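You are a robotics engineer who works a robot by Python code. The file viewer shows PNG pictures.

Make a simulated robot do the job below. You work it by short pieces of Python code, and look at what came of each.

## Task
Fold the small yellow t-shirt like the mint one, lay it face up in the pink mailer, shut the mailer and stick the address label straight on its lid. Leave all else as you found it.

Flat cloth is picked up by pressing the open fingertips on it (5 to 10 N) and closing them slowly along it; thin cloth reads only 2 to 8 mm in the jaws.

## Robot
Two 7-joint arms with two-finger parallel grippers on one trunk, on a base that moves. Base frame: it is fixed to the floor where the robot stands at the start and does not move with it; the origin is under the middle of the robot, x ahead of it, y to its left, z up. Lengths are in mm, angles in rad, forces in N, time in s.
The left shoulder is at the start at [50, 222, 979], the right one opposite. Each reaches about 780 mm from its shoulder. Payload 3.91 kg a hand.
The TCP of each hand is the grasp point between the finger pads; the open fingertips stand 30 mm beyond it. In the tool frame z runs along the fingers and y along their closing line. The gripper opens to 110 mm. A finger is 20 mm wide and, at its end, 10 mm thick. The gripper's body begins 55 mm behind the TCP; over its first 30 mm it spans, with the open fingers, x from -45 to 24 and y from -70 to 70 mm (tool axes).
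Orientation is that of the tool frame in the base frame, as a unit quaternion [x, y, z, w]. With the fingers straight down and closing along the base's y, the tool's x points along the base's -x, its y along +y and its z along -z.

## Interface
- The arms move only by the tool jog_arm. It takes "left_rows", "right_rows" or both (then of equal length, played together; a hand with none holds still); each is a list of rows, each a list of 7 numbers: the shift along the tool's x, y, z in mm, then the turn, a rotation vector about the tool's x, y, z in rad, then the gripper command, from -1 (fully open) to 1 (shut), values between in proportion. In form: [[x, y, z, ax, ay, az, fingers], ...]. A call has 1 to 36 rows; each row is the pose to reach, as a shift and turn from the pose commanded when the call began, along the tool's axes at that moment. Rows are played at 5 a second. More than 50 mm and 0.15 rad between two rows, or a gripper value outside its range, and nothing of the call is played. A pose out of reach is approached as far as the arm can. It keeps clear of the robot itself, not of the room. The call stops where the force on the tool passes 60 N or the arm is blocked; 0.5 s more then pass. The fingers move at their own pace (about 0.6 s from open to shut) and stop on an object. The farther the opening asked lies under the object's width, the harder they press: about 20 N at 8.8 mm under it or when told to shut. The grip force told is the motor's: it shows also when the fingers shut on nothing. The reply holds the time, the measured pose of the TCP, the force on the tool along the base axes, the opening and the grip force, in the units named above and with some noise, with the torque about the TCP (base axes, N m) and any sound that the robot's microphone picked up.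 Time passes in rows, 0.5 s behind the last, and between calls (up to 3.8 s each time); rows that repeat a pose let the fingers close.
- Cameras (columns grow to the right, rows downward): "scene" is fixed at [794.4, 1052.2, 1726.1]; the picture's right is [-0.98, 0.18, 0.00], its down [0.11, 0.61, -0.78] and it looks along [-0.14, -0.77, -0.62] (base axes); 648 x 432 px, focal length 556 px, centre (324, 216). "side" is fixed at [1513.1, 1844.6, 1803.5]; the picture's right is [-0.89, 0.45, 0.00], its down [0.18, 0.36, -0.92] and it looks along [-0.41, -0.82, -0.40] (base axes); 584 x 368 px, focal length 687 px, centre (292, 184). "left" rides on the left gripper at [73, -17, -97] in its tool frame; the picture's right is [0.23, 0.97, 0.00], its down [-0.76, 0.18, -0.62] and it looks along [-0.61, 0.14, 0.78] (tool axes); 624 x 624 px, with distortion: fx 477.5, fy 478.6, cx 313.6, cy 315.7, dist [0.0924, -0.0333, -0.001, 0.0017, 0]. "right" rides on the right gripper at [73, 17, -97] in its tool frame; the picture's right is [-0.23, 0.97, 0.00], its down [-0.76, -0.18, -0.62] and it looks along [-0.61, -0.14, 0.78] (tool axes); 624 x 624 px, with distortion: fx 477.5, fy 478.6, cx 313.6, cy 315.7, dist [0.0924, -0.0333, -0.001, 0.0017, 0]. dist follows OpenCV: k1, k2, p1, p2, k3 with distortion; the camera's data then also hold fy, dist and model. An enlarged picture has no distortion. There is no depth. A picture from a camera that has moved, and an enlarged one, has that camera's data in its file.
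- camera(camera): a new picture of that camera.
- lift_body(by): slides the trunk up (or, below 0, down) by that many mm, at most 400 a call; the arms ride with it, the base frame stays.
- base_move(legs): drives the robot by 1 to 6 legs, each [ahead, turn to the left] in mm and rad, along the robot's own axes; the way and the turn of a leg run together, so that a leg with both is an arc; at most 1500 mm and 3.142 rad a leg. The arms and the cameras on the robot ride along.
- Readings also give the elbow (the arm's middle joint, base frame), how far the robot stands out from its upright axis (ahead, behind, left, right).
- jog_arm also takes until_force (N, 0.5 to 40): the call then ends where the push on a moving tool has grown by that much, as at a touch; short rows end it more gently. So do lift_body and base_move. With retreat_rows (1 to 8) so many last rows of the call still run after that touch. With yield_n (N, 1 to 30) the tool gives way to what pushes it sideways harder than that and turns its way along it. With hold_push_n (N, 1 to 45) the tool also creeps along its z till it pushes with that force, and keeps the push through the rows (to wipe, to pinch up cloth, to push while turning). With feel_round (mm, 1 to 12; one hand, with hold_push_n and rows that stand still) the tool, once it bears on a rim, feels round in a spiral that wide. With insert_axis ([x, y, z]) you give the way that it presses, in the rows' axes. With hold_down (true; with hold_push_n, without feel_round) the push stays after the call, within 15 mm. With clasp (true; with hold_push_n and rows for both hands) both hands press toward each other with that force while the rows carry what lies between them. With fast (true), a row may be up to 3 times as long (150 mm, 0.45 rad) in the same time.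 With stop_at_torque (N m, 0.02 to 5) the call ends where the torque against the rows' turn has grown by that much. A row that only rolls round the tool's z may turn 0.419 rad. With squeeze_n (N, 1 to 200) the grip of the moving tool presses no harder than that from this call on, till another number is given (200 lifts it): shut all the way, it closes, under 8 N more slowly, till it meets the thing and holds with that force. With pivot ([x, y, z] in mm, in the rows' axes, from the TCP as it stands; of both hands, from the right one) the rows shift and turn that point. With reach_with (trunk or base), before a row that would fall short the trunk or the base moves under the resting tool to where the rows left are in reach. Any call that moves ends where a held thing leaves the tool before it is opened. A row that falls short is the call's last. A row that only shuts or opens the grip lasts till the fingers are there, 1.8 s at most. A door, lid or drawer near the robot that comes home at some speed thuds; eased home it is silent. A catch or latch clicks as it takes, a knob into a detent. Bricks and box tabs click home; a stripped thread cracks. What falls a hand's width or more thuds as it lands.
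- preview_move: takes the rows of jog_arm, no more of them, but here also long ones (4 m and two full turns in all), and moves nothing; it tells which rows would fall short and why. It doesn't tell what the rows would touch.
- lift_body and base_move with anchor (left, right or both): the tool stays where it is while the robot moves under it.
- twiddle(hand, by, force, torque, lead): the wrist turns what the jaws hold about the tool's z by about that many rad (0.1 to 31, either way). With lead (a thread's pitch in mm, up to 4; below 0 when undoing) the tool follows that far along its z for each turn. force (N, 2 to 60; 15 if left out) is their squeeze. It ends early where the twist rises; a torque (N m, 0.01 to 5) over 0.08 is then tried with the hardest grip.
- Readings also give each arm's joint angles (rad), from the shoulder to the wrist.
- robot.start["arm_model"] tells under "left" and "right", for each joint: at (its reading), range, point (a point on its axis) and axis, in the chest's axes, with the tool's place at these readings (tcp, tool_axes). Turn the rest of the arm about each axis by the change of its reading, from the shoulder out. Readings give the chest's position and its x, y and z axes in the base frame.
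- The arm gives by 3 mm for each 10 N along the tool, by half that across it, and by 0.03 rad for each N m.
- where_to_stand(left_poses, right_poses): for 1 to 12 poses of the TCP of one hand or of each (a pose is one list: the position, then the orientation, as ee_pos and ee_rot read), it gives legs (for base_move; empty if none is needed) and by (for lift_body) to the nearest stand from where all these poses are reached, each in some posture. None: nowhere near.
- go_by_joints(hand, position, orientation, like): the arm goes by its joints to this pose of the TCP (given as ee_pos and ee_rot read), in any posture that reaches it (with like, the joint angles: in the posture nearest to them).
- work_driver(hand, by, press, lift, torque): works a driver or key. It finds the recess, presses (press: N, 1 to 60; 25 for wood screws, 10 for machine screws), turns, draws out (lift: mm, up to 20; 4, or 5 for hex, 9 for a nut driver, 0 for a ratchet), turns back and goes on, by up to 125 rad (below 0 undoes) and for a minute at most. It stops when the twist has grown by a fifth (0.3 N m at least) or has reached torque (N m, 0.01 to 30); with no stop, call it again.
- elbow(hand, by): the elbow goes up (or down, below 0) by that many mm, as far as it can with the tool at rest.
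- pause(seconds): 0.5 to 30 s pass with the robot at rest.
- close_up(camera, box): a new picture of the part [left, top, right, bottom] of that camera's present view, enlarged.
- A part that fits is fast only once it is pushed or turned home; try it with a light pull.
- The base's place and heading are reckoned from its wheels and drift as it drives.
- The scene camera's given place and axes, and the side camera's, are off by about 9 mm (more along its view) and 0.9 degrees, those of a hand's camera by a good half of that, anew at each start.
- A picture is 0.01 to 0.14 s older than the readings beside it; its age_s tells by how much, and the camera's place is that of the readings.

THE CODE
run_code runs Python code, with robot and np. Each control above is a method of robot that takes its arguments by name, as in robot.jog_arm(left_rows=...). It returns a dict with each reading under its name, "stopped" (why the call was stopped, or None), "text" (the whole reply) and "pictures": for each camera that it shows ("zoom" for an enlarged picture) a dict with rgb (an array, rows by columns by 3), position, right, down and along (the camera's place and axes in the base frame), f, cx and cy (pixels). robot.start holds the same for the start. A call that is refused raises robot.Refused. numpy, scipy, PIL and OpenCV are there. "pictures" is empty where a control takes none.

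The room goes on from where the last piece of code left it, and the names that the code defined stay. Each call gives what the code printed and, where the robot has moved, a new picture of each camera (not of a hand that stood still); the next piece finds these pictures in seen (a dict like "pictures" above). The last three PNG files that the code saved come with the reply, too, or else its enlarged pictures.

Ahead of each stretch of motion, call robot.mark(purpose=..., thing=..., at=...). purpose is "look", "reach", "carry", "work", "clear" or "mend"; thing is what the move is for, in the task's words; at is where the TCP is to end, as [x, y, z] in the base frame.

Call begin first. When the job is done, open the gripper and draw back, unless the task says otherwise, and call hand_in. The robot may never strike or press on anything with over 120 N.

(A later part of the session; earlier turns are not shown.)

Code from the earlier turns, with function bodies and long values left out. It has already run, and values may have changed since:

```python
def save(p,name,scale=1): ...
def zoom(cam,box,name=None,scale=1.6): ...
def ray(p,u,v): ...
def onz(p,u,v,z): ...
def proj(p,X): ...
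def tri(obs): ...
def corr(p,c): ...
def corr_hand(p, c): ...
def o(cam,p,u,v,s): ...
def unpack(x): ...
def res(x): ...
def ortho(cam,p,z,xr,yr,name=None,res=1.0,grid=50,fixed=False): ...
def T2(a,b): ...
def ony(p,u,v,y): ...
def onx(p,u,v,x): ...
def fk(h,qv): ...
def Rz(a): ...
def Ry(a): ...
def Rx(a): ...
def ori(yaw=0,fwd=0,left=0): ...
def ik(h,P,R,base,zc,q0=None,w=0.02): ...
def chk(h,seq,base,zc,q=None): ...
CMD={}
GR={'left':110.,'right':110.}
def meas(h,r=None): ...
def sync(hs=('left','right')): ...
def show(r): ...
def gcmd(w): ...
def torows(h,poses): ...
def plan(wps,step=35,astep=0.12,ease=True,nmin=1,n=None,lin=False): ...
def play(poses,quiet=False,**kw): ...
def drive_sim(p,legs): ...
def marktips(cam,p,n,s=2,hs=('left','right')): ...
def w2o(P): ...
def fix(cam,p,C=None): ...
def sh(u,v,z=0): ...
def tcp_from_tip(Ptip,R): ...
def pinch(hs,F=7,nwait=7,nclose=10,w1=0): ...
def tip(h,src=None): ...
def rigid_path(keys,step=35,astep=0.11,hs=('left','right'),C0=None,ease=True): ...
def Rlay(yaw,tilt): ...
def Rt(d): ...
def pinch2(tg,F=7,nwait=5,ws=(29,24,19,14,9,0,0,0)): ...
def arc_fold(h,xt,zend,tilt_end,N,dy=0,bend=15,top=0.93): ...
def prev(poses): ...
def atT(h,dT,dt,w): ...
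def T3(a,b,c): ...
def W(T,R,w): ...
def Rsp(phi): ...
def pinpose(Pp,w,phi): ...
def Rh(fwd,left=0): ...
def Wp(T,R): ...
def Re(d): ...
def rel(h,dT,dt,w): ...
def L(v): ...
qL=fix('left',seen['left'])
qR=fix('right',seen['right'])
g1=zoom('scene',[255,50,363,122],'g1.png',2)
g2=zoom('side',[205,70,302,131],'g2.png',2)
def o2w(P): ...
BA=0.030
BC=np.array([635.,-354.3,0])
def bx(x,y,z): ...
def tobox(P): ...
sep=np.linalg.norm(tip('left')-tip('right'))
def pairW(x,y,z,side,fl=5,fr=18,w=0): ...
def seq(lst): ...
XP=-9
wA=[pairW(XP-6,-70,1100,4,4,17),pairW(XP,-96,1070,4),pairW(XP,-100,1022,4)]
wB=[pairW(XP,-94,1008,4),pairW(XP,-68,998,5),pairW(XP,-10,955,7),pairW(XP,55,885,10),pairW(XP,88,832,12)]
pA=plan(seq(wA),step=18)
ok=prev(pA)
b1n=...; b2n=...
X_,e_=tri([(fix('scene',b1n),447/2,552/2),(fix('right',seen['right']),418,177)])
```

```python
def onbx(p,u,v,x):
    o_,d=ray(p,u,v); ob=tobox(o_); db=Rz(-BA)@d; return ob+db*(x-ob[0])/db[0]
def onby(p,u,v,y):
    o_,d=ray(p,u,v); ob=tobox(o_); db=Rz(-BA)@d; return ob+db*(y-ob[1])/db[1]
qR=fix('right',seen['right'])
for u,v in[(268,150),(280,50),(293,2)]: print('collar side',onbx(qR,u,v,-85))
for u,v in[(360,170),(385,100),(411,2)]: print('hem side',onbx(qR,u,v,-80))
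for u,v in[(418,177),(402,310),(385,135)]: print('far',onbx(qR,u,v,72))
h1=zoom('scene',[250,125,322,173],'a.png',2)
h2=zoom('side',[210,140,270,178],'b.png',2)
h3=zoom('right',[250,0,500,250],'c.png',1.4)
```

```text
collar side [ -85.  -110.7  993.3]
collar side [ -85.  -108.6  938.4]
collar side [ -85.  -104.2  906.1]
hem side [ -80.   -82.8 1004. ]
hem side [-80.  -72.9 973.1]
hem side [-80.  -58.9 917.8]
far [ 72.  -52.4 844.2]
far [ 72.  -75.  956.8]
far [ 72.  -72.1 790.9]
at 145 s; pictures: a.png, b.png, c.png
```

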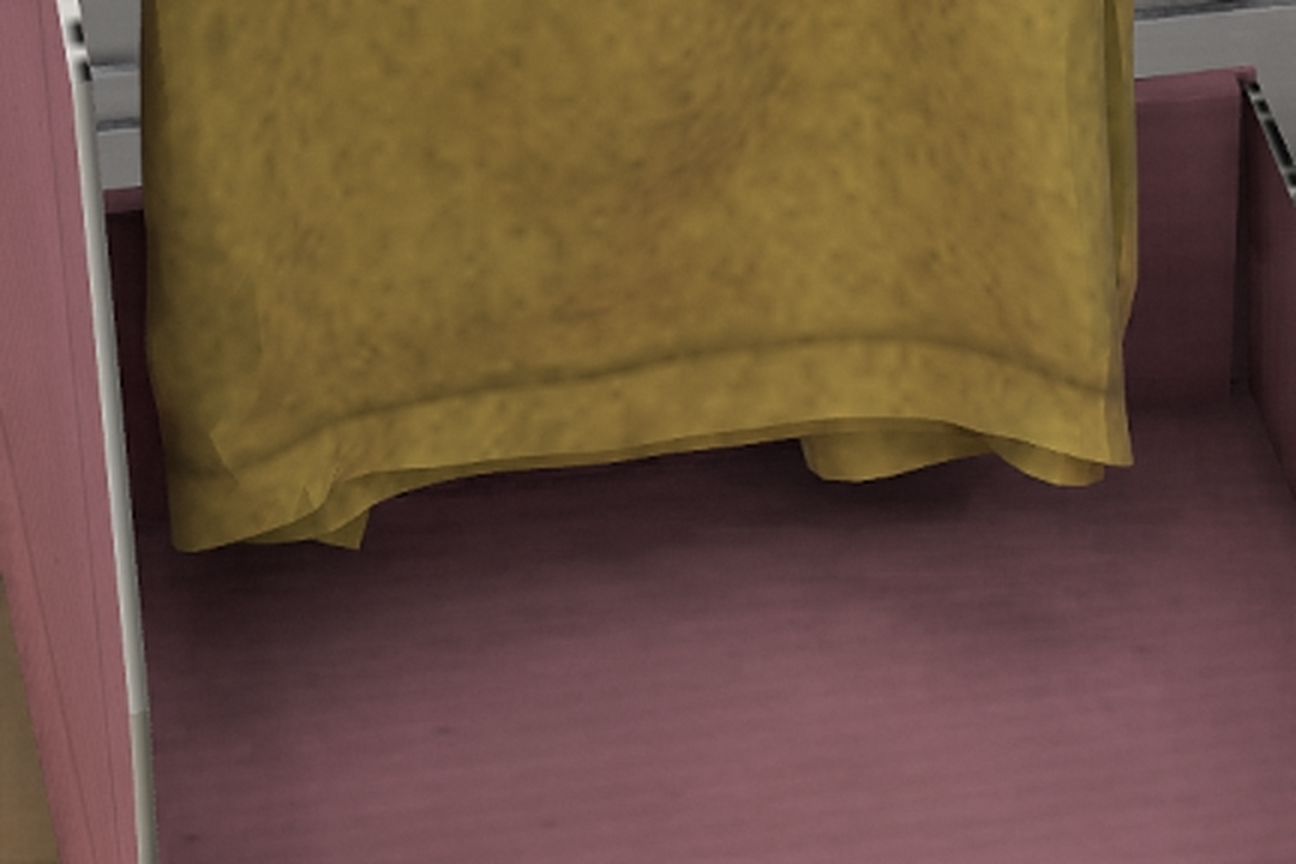

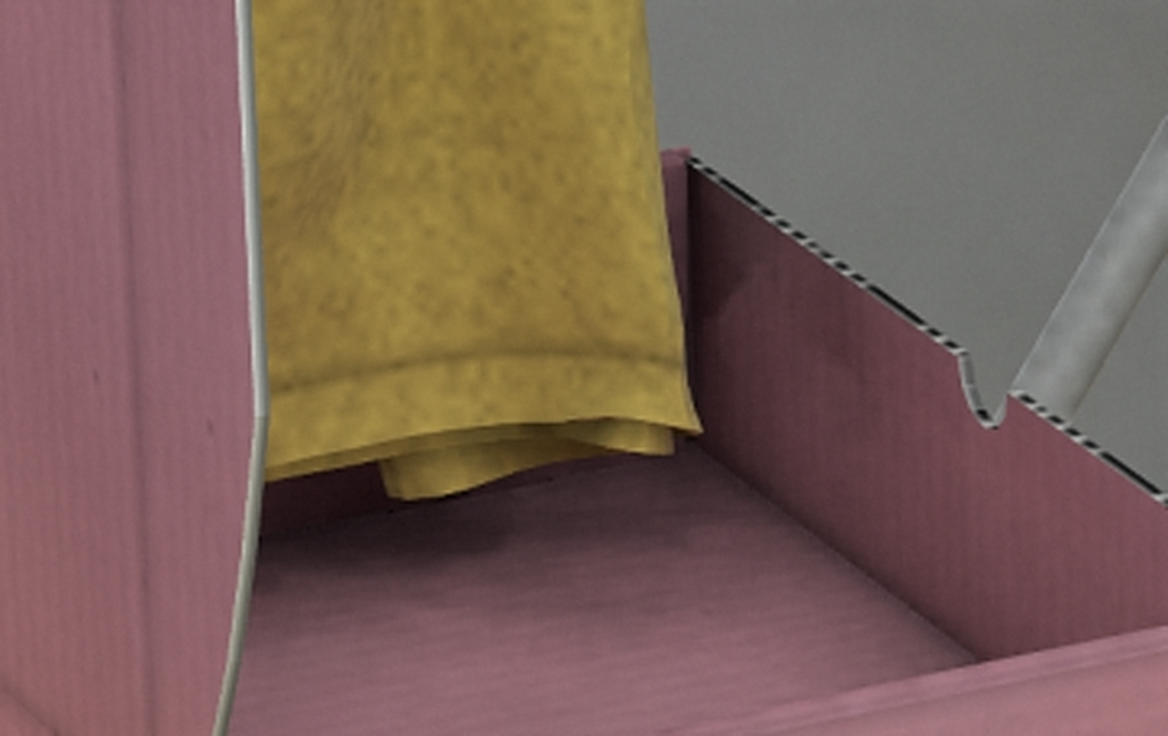

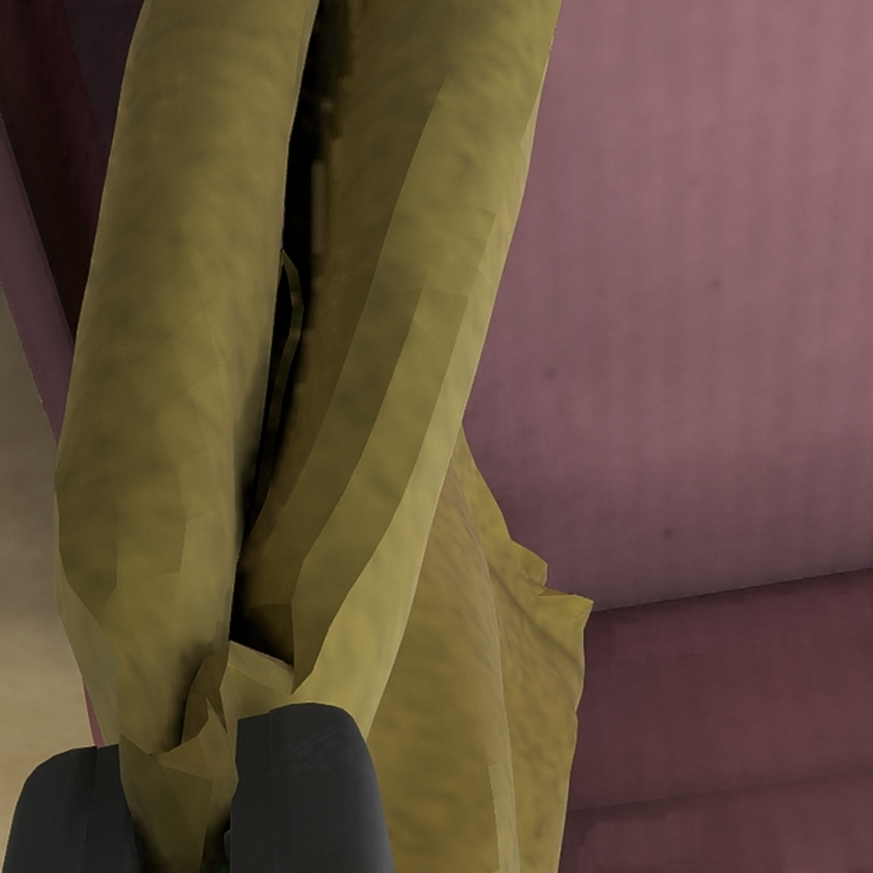

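```python
wB=[pairW(XP,-122,1012,7),pairW(XP,-120,992,8),pairW(XP,-80,982,9),pairW(XP,-18,953,10),pairW(XP,50,892,11),pairW(XP,88,838,12)]
pB=plan(seq(wB),step=15)
if prev(pB):
    robot.mark(purpose='carry',thing='folded yellow t-shirt',at=[float(v) for v in pB['left'][-1][0]])
    r=play(pB)
    b1n=zoom('scene',[235,100,365,210],'a.png',2)
    b2n=zoom('side',[190,130,300,205],'b.png',2)
```

```text
rows 24 every row is in reach
t 150.6 stopped: None
left [ 681.9 -257.3  866.8] F [-0.7 -0.2  0.2] w 7.5 gf 17.5 q [1.4, 0.51, -1.7, 1.62, 1.42, -1.14, 1.16]
right [ 552.3 -263.1  866.2] F [ 0.   1.9 -1.4] w 6.6 gf 16.1 q [1.6, -0.16, -1.99, 1.72, 1.28, -1.44, 1.9]
  | left joints allow a turn about the tool's z of: [4.189, -1.92]
  | right joints allow a turn about the tool's z of: [1.396, -4.887]
  | robot x, y, heading: [213.5, -326.7, 0.009]
  | chest position: [213.0, -328.6, 1162.4]
at 151 s; pictures: scene, right, left, side, a.png, b.png
```

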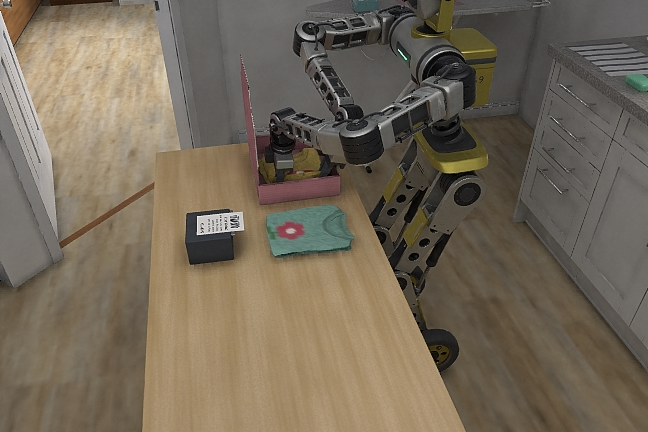

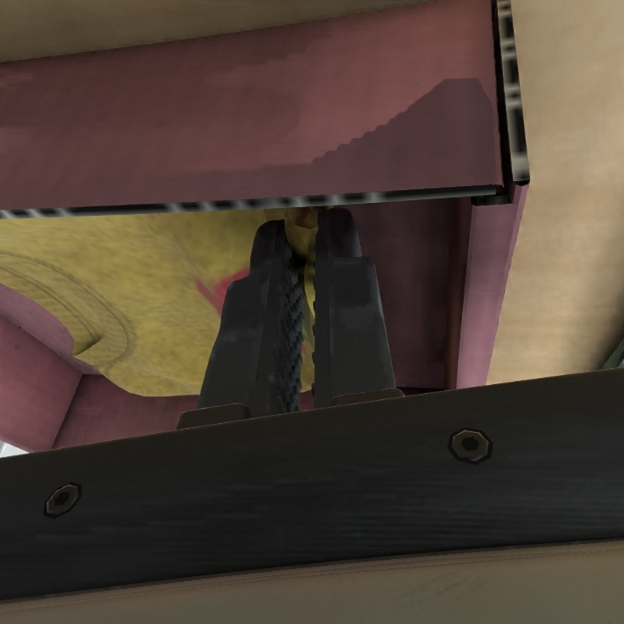

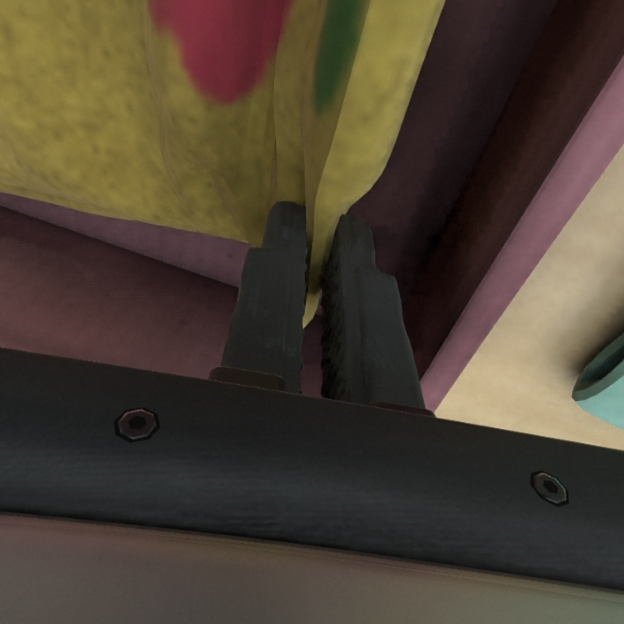

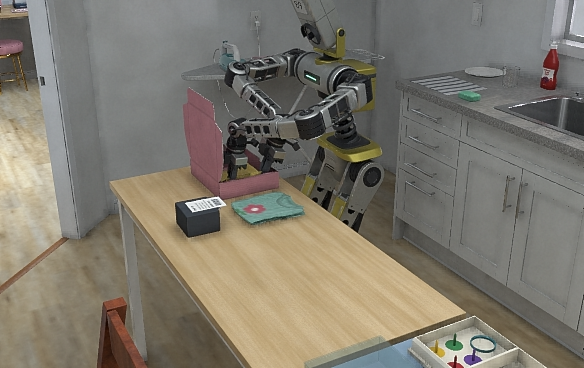

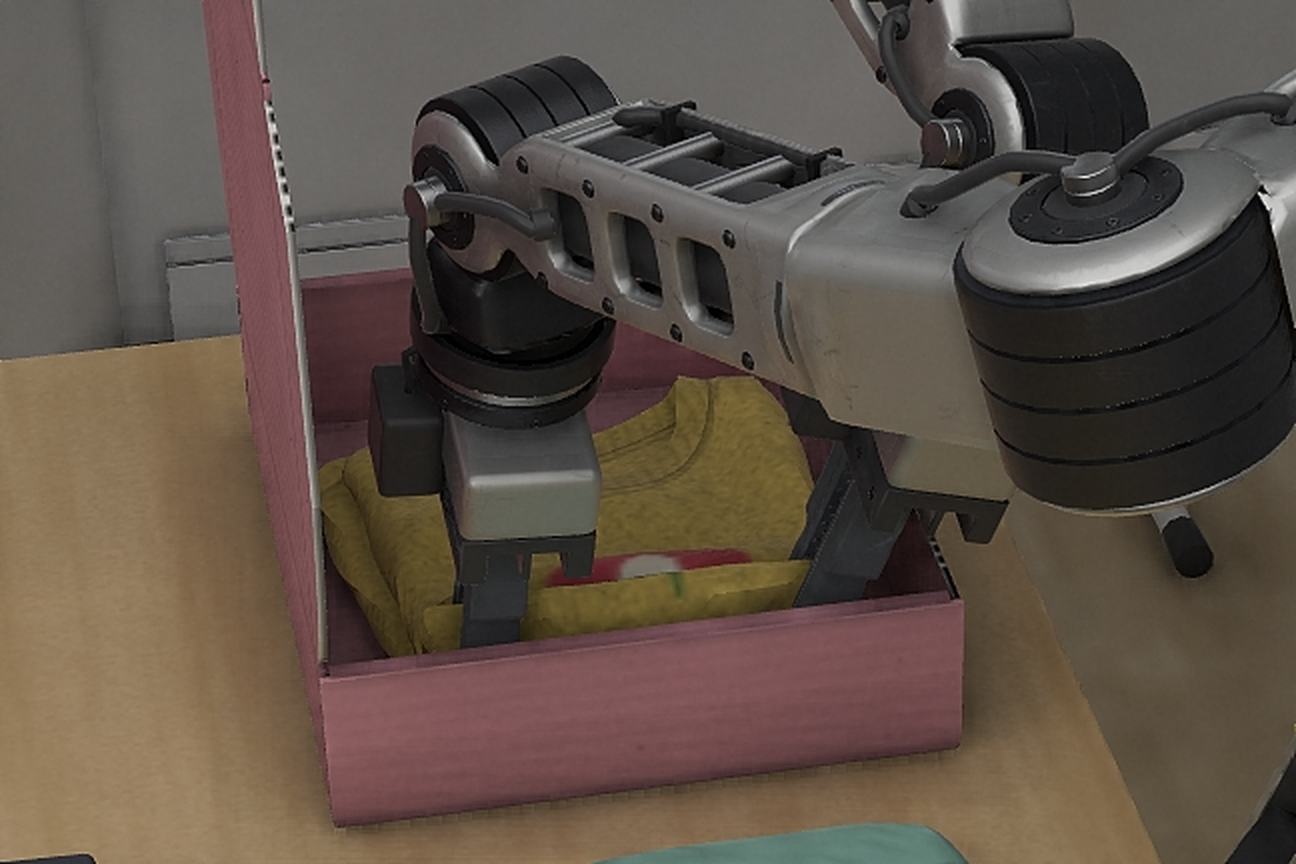

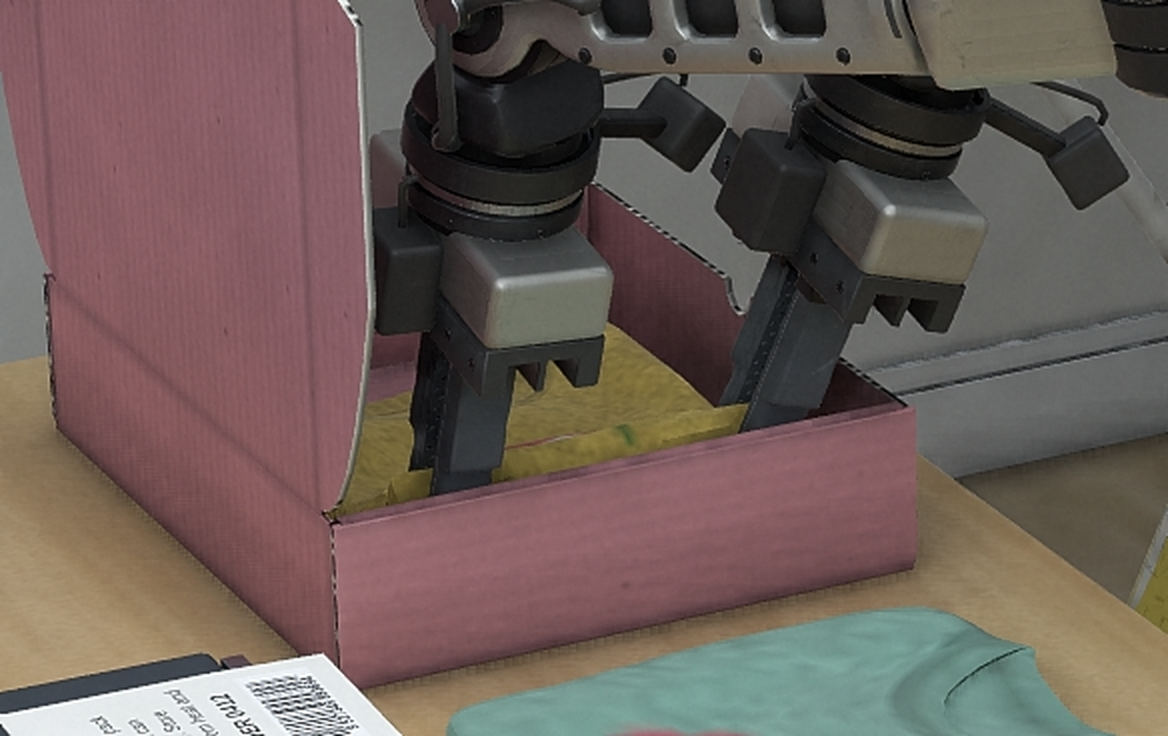

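```python
qR=fix('right',seen['right']); qL=fix('left',seen['left']); fs=fix('scene',b1n)
print('collar far tip',tobox(onz(qR,73,355,822)),'far shoulder',tobox(onz(qR,125,392,822)))
print('collar near tip',tobox(onz(fs,678/2,378/2,822)),'near shoulder',tobox(onz(fs,755/2,378/2,822)))
print('lower far corner',tobox(onz(fs,325/2,467/2,815)),tobox(onz(fs,325/2,520/2,810)),tobox(onz(fs,388/2,650/2,808)))
print('upper far edge',tobox(onz(fs,345/2,470/2,825)),tobox(onz(fs,405/2,640/2,825)))
print('left cam far edge',tobox(onz(qL,2,192,812)),tobox(onz(qL,240,243,812)))
h3=zoom('right',[0,200,260,460],'c.png',1.4)
h1=zoom('scene',[250,145,322,193],'a.png',2)
```

```text
collar far tip [ 37.9 -83.6 822. ] far shoulder [ 92.7 -82.6 822. ]
collar near tip [ -55.9 -105.3  822. ] near shoulder [-86.3 -98.5 822. ]
lower far corner [ 91.  -80.2 815. ] [ 95.1 -49.3 810. ] [ 82.7  42.7 808. ]
upper far edge [ 84.8 -60.  825. ] [ 77.9  62.7 825. ]
left cam far edge [ 95.5 -37.3 812. ] [ 81.3  59.7 812. ]
at 151 s; pictures: c.png, a.png
```

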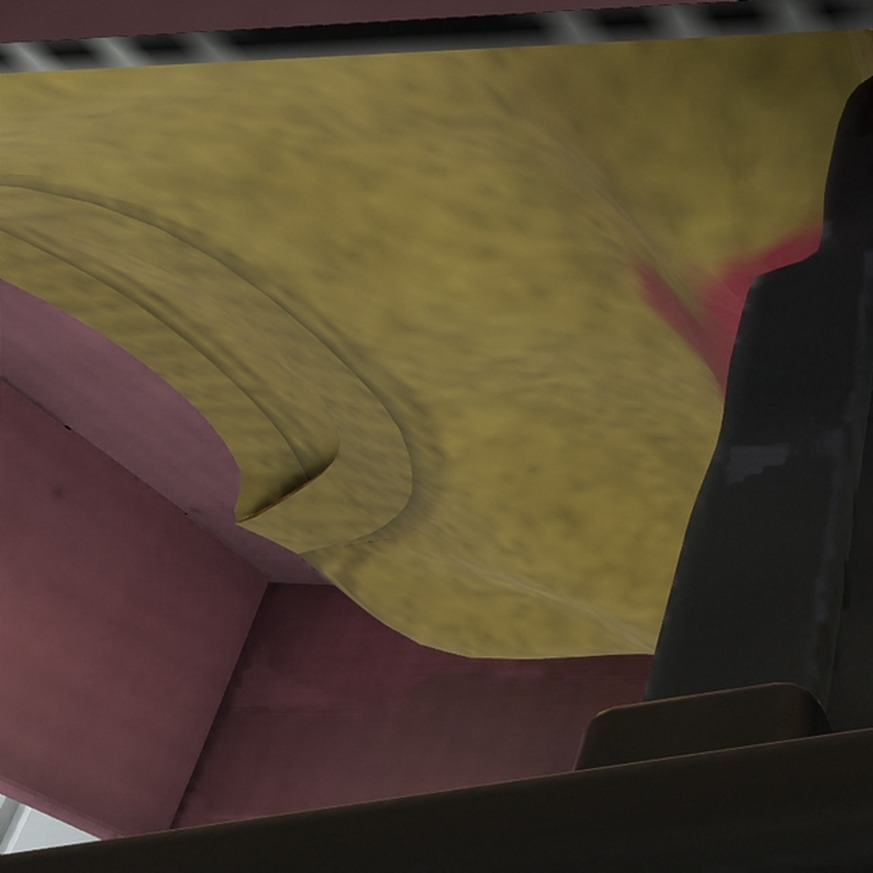

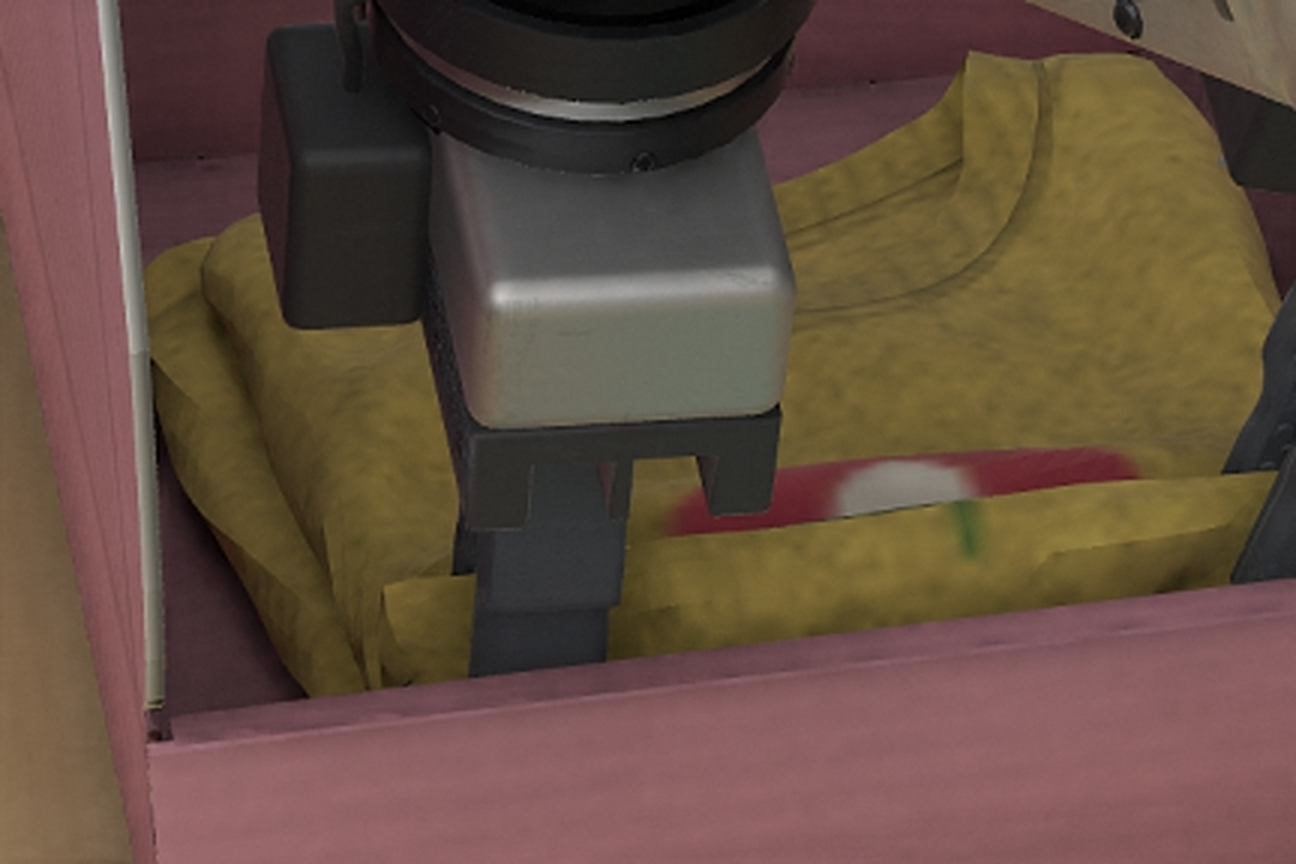

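```python
rows=[pairW(XP,82,834,12),pairW(XP,76,830,12),pairW(XP,74,830,12,w=26),pairW(XP,74,830,12,w=26),pairW(XP,74,830,12,w=26),pairW(XP,82,832,9,w=26),pairW(XP,92,836,5,w=26),pairW(XP,99,844,2,w=26),pairW(XP,99,862,2,w=26),pairW(XP,96,888,2,w=26)]
p1=seq(rows)
keep=dict(CMD); kg=dict(GR)
for h in p1: CMD[h]=p1[h][-1][:2]; GR[h]=26
p2=plan({'left':[W(bx(35,110,940),Rz(BA)@ori(0,10),26),W(bx(-15,125,1000),Rz(BA)@ori(0,22),26)],
         'right':[W(bx(-65,40,945),Rz(BA)@ori(0,18),26),W(bx(-15,-125,1000),Rz(BA)@ori(0,22),26)]},step=36)
CMD.update(keep); GR.update(kg)
pp={h:p1[h]+p2[h] for h in p1}
if prev(pp):
    robot.mark(purpose='clear',thing='folded yellow t-shirt',at=[float(v) for v in pp['left'][-1][0]])
    r=play(pp)
    b1n=zoom('scene',[235,120,355,210],'a.png',2)
```

```text
rows 19 every row is in reach
t 154.9 stopped: None
left [ 605.1 -229.1 1027.7] F [ 1.9  0.7 -0.6] w 26.4 gf 0.0 q [1.8, 0.63, -1.65, 2.19, 1.37, -1.52, 1.59]
right [ 612.7 -480.1 1027.5] F [-0.5  1.3 -2.5] w 25.5 gf 0.0 q [1.92, 0.86, -1.78, 2.26, 1.4, -1.39, 1.4]
  | left joints allow a turn about the tool's z of: [4.538, -1.396]
  | right joints allow a turn about the tool's z of: [1.571, -4.363]
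  | robot x, y, heading: [213.5, -326.7, 0.009]
  | chest position: [213.1, -328.4, 1161.7]
at 155 s; pictures: scene, right, left, side, a.png
```

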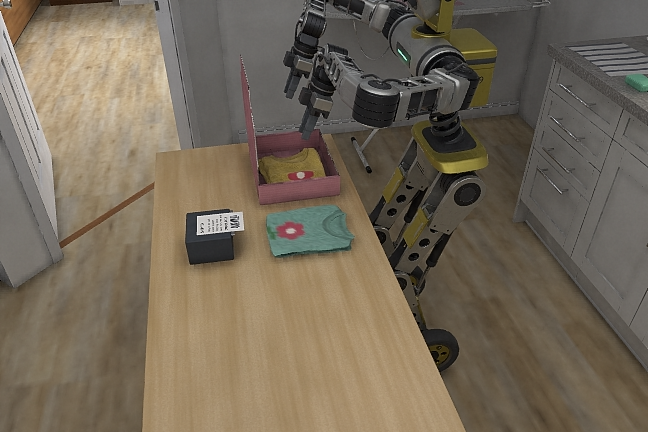

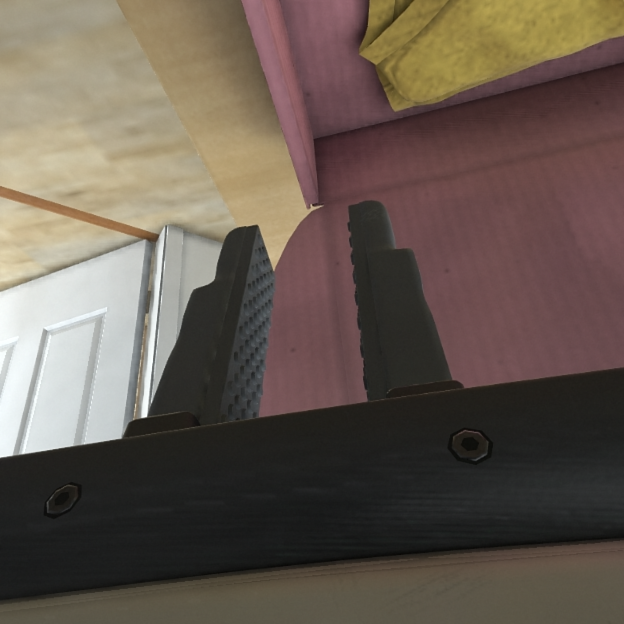

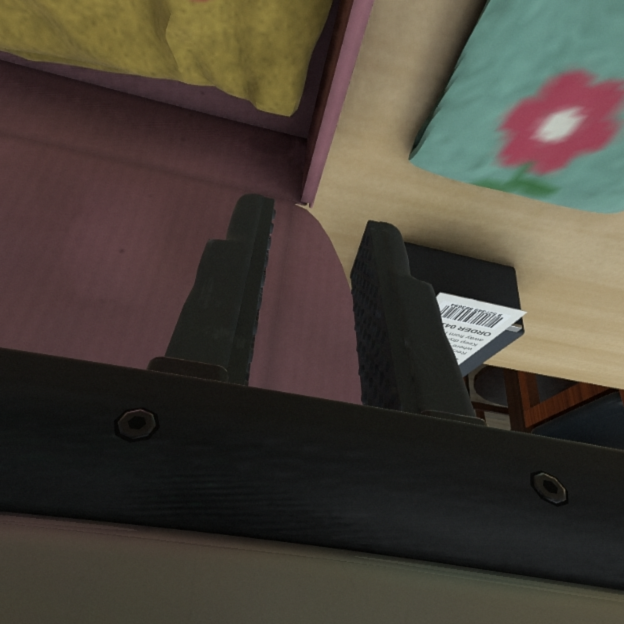

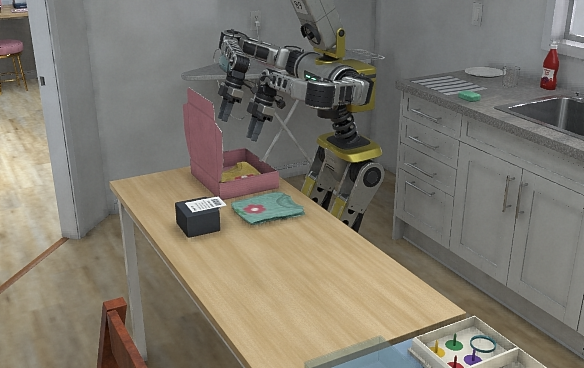

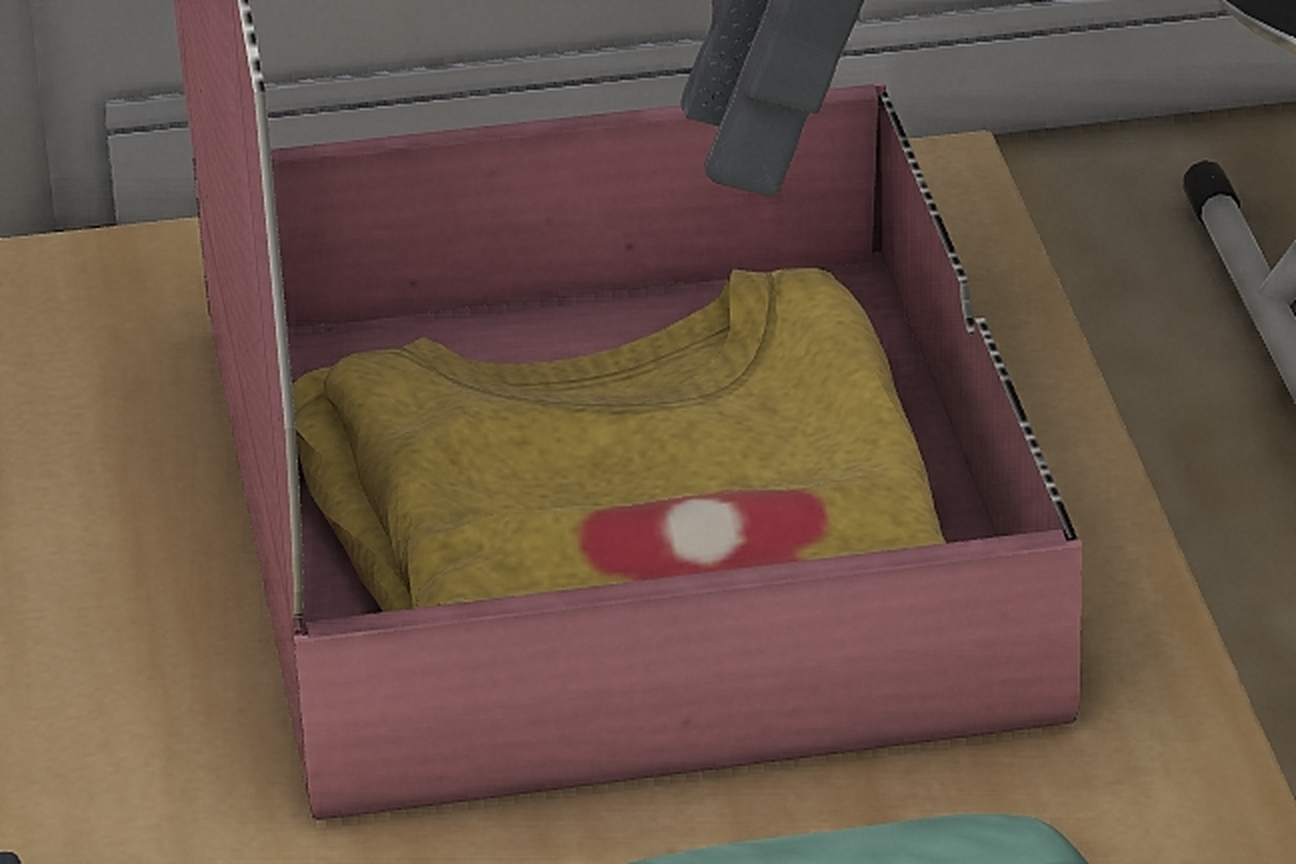

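```python
b2n=zoom('side',[205,140,290,197],'a.png',2)
hl=zoom('left',[60,0,380,320],'b.png',1.4)
hr=zoom('right',[300,0,624,324],'c.png',1.4)
```

```text
at 155 s; pictures: a.png, b.png, c.png
```

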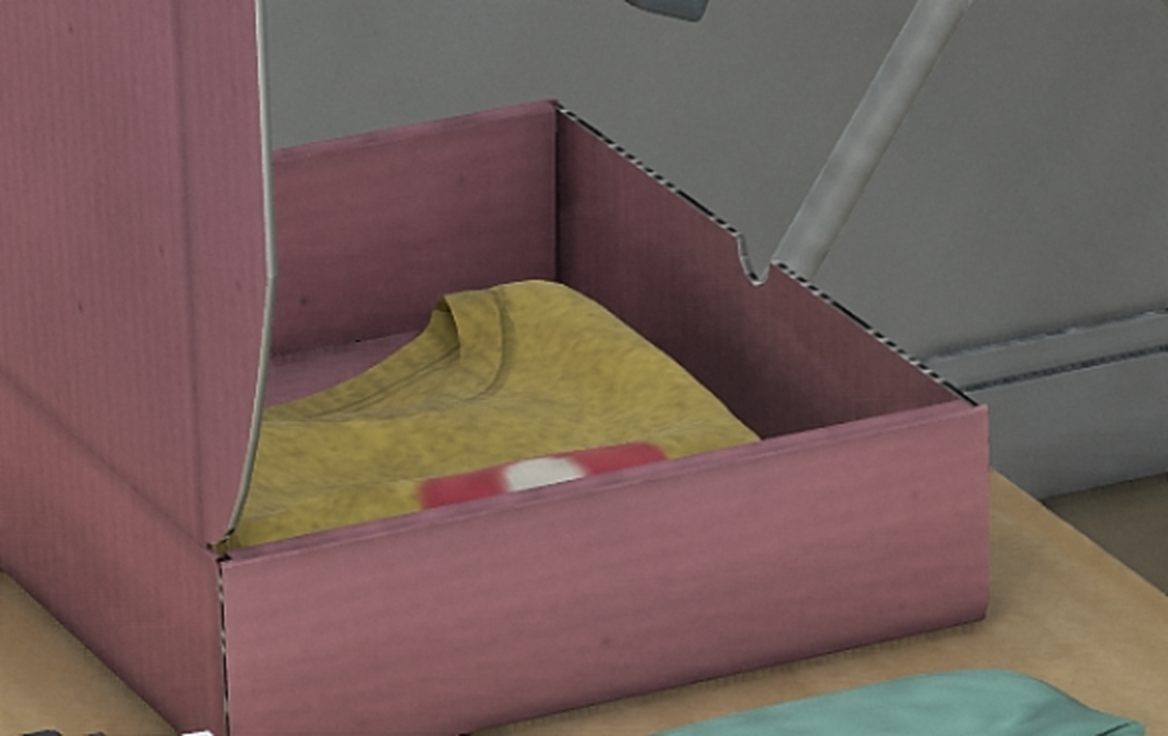

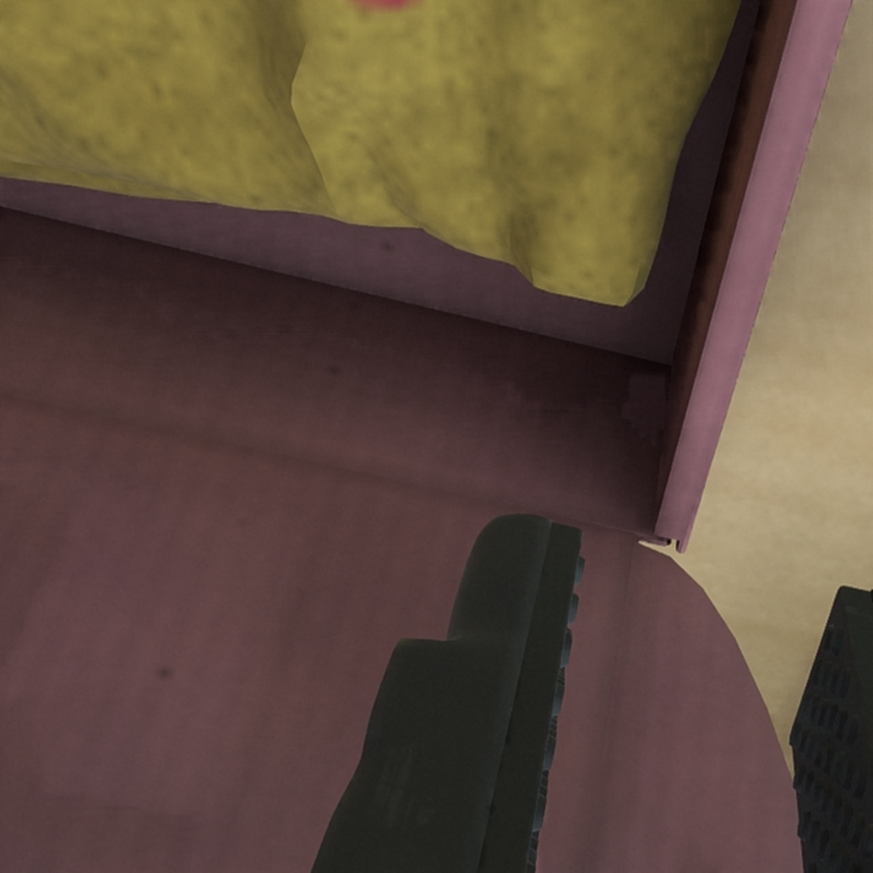

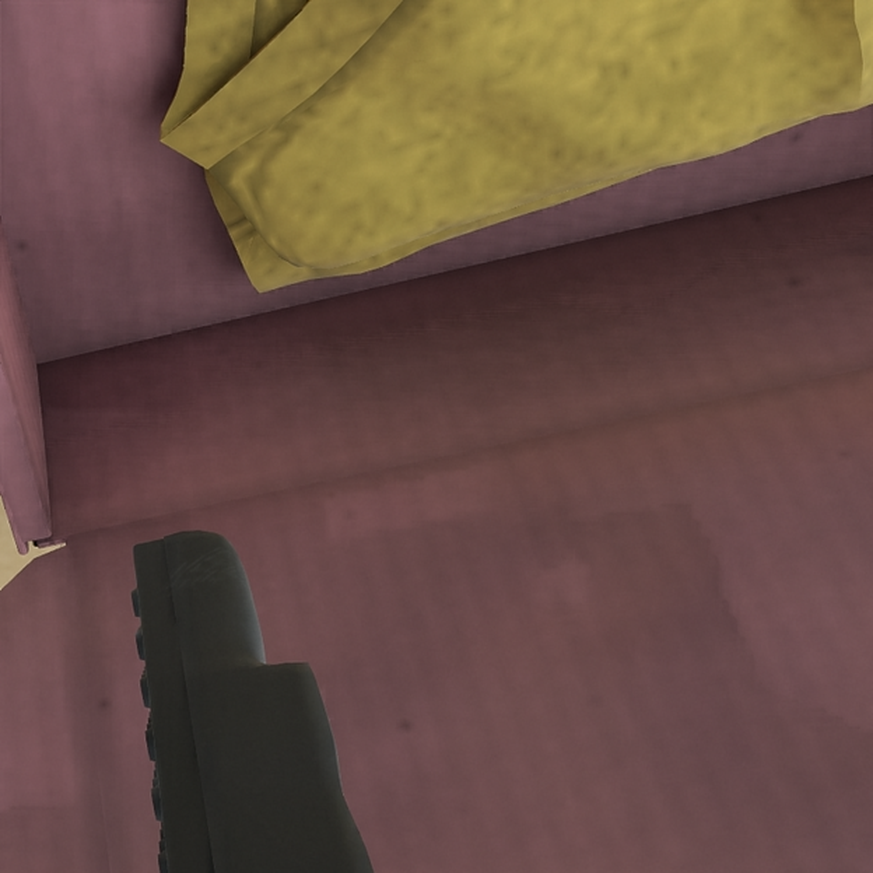

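```python
fs=fix('scene',b1n); fd=fix('side',b2n); fl=fix('left',hl); fr=fix('right',hr)
def TB(ob):
    X_,e_=tri(ob); return tobox(X_),e_
print('collar near',TB([(fs,732/2,270/2),(fd,443/2,295/2)]))
print('collar far',TB([(fs,420/2,338/2),(fr,162/1.4,138/1.4)]))
print('flower far tip',TB([(fs,578/2,535/2),(fl,385/1.4,8/1.4)]))
print('flower crest',TB([(fs,705/2,497/2),(fd,540/2,458/2)]))
print('fold far corner',tobox(onz(fl,630/1.4,303/1.4,815)),'fold mid',tobox(onz(fl,740/1.4,2/1.4,815)))
print('hem corner',tobox(onz(fr,260/1.4,291/1.4,808)))
print('crest L cam',tobox(onz(fl,292/1.4,98/1.4,840)))
print('--- box')
for n,(u,v) in dict(floorBL=(670,364)).items(): print(n,tobox(onz(fl,u/1.4,v/1.4,804)))
print('floorBR',tobox(onz(fr,37/1.4,364/1.4,804)))
print('wallL top inner/outer',tobox(onz(fl,657/1.4,535/1.4,866)),tobox(onz(fl,685/1.4,550/1.4,866)),tobox(onz(fl,795/1.4,2/1.4,866)),tobox(onz(fl,850/1.4,2/1.4,866)))
print('wallR top inner/outer',tobox(onz(fr,50/1.4,538/1.4,866)),tobox(onz(fr,22/1.4,552/1.4,866)))
print('wing L root',onbx(fl,640/1.4,542/1.4,113),'crease',onbx(fl,590/1.4,860/1.4,113))
print('wing R root',onbx(fr,65/1.4,545/1.4,113),'crease',onbx(fr,100/1.4,860/1.4,113))
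print('hinge',onbx(fl,10/1.4,400/1.4,113),onbx(fr,860/1.4,370/1.4,113))
lid2=zoom('side',[172,82,262,198],'a.png',3)
lid1=zoom('scene',[215,48,300,205],'b.png',3)
```

```text
collar near (array([-53.7, -92.9, 829.3]), [0.1, 0.1])
collar far (array([ 50. , -93.9, 816.5]), [0.3, 0.3])
flower far tip (array([ 21.9,  60.1, 835. ]), [0.3, 0.3])
flower crest (array([-19.1,  49.5, 835.9]), [0.4, 0.4])
fold far corner [ 88.6 116.8 815. ] fold mid [ 14.  126.1 815. ]
hem corner [101.7 -74.4 808. ]
crest L cam [ 40.7  43.3 840. ]
--- box
floorBL [113.  130.7 804. ]
floorBR [ 111.2 -133.7  804. ]
wallL top inner/outer [111.5 133.  866. ] [114.5 140.6 866. ] [-14.6 131.5 866. ] [-16.8 140.  866. ]
wallR top inner/outer [ 110.4 -135.9  866. ] [ 113.1 -143.5  866. ]
wing L root [113.  129.3 867.9] crease [113.  128.  957.1]
wing R root [ 113.  -132.8  866.8] crease [ 113.  -134.1  954.9]
hinge [113.  -17.3 865.7] [113.   49.9 865.9]
at 155 s; pictures: a.png, b.png
```

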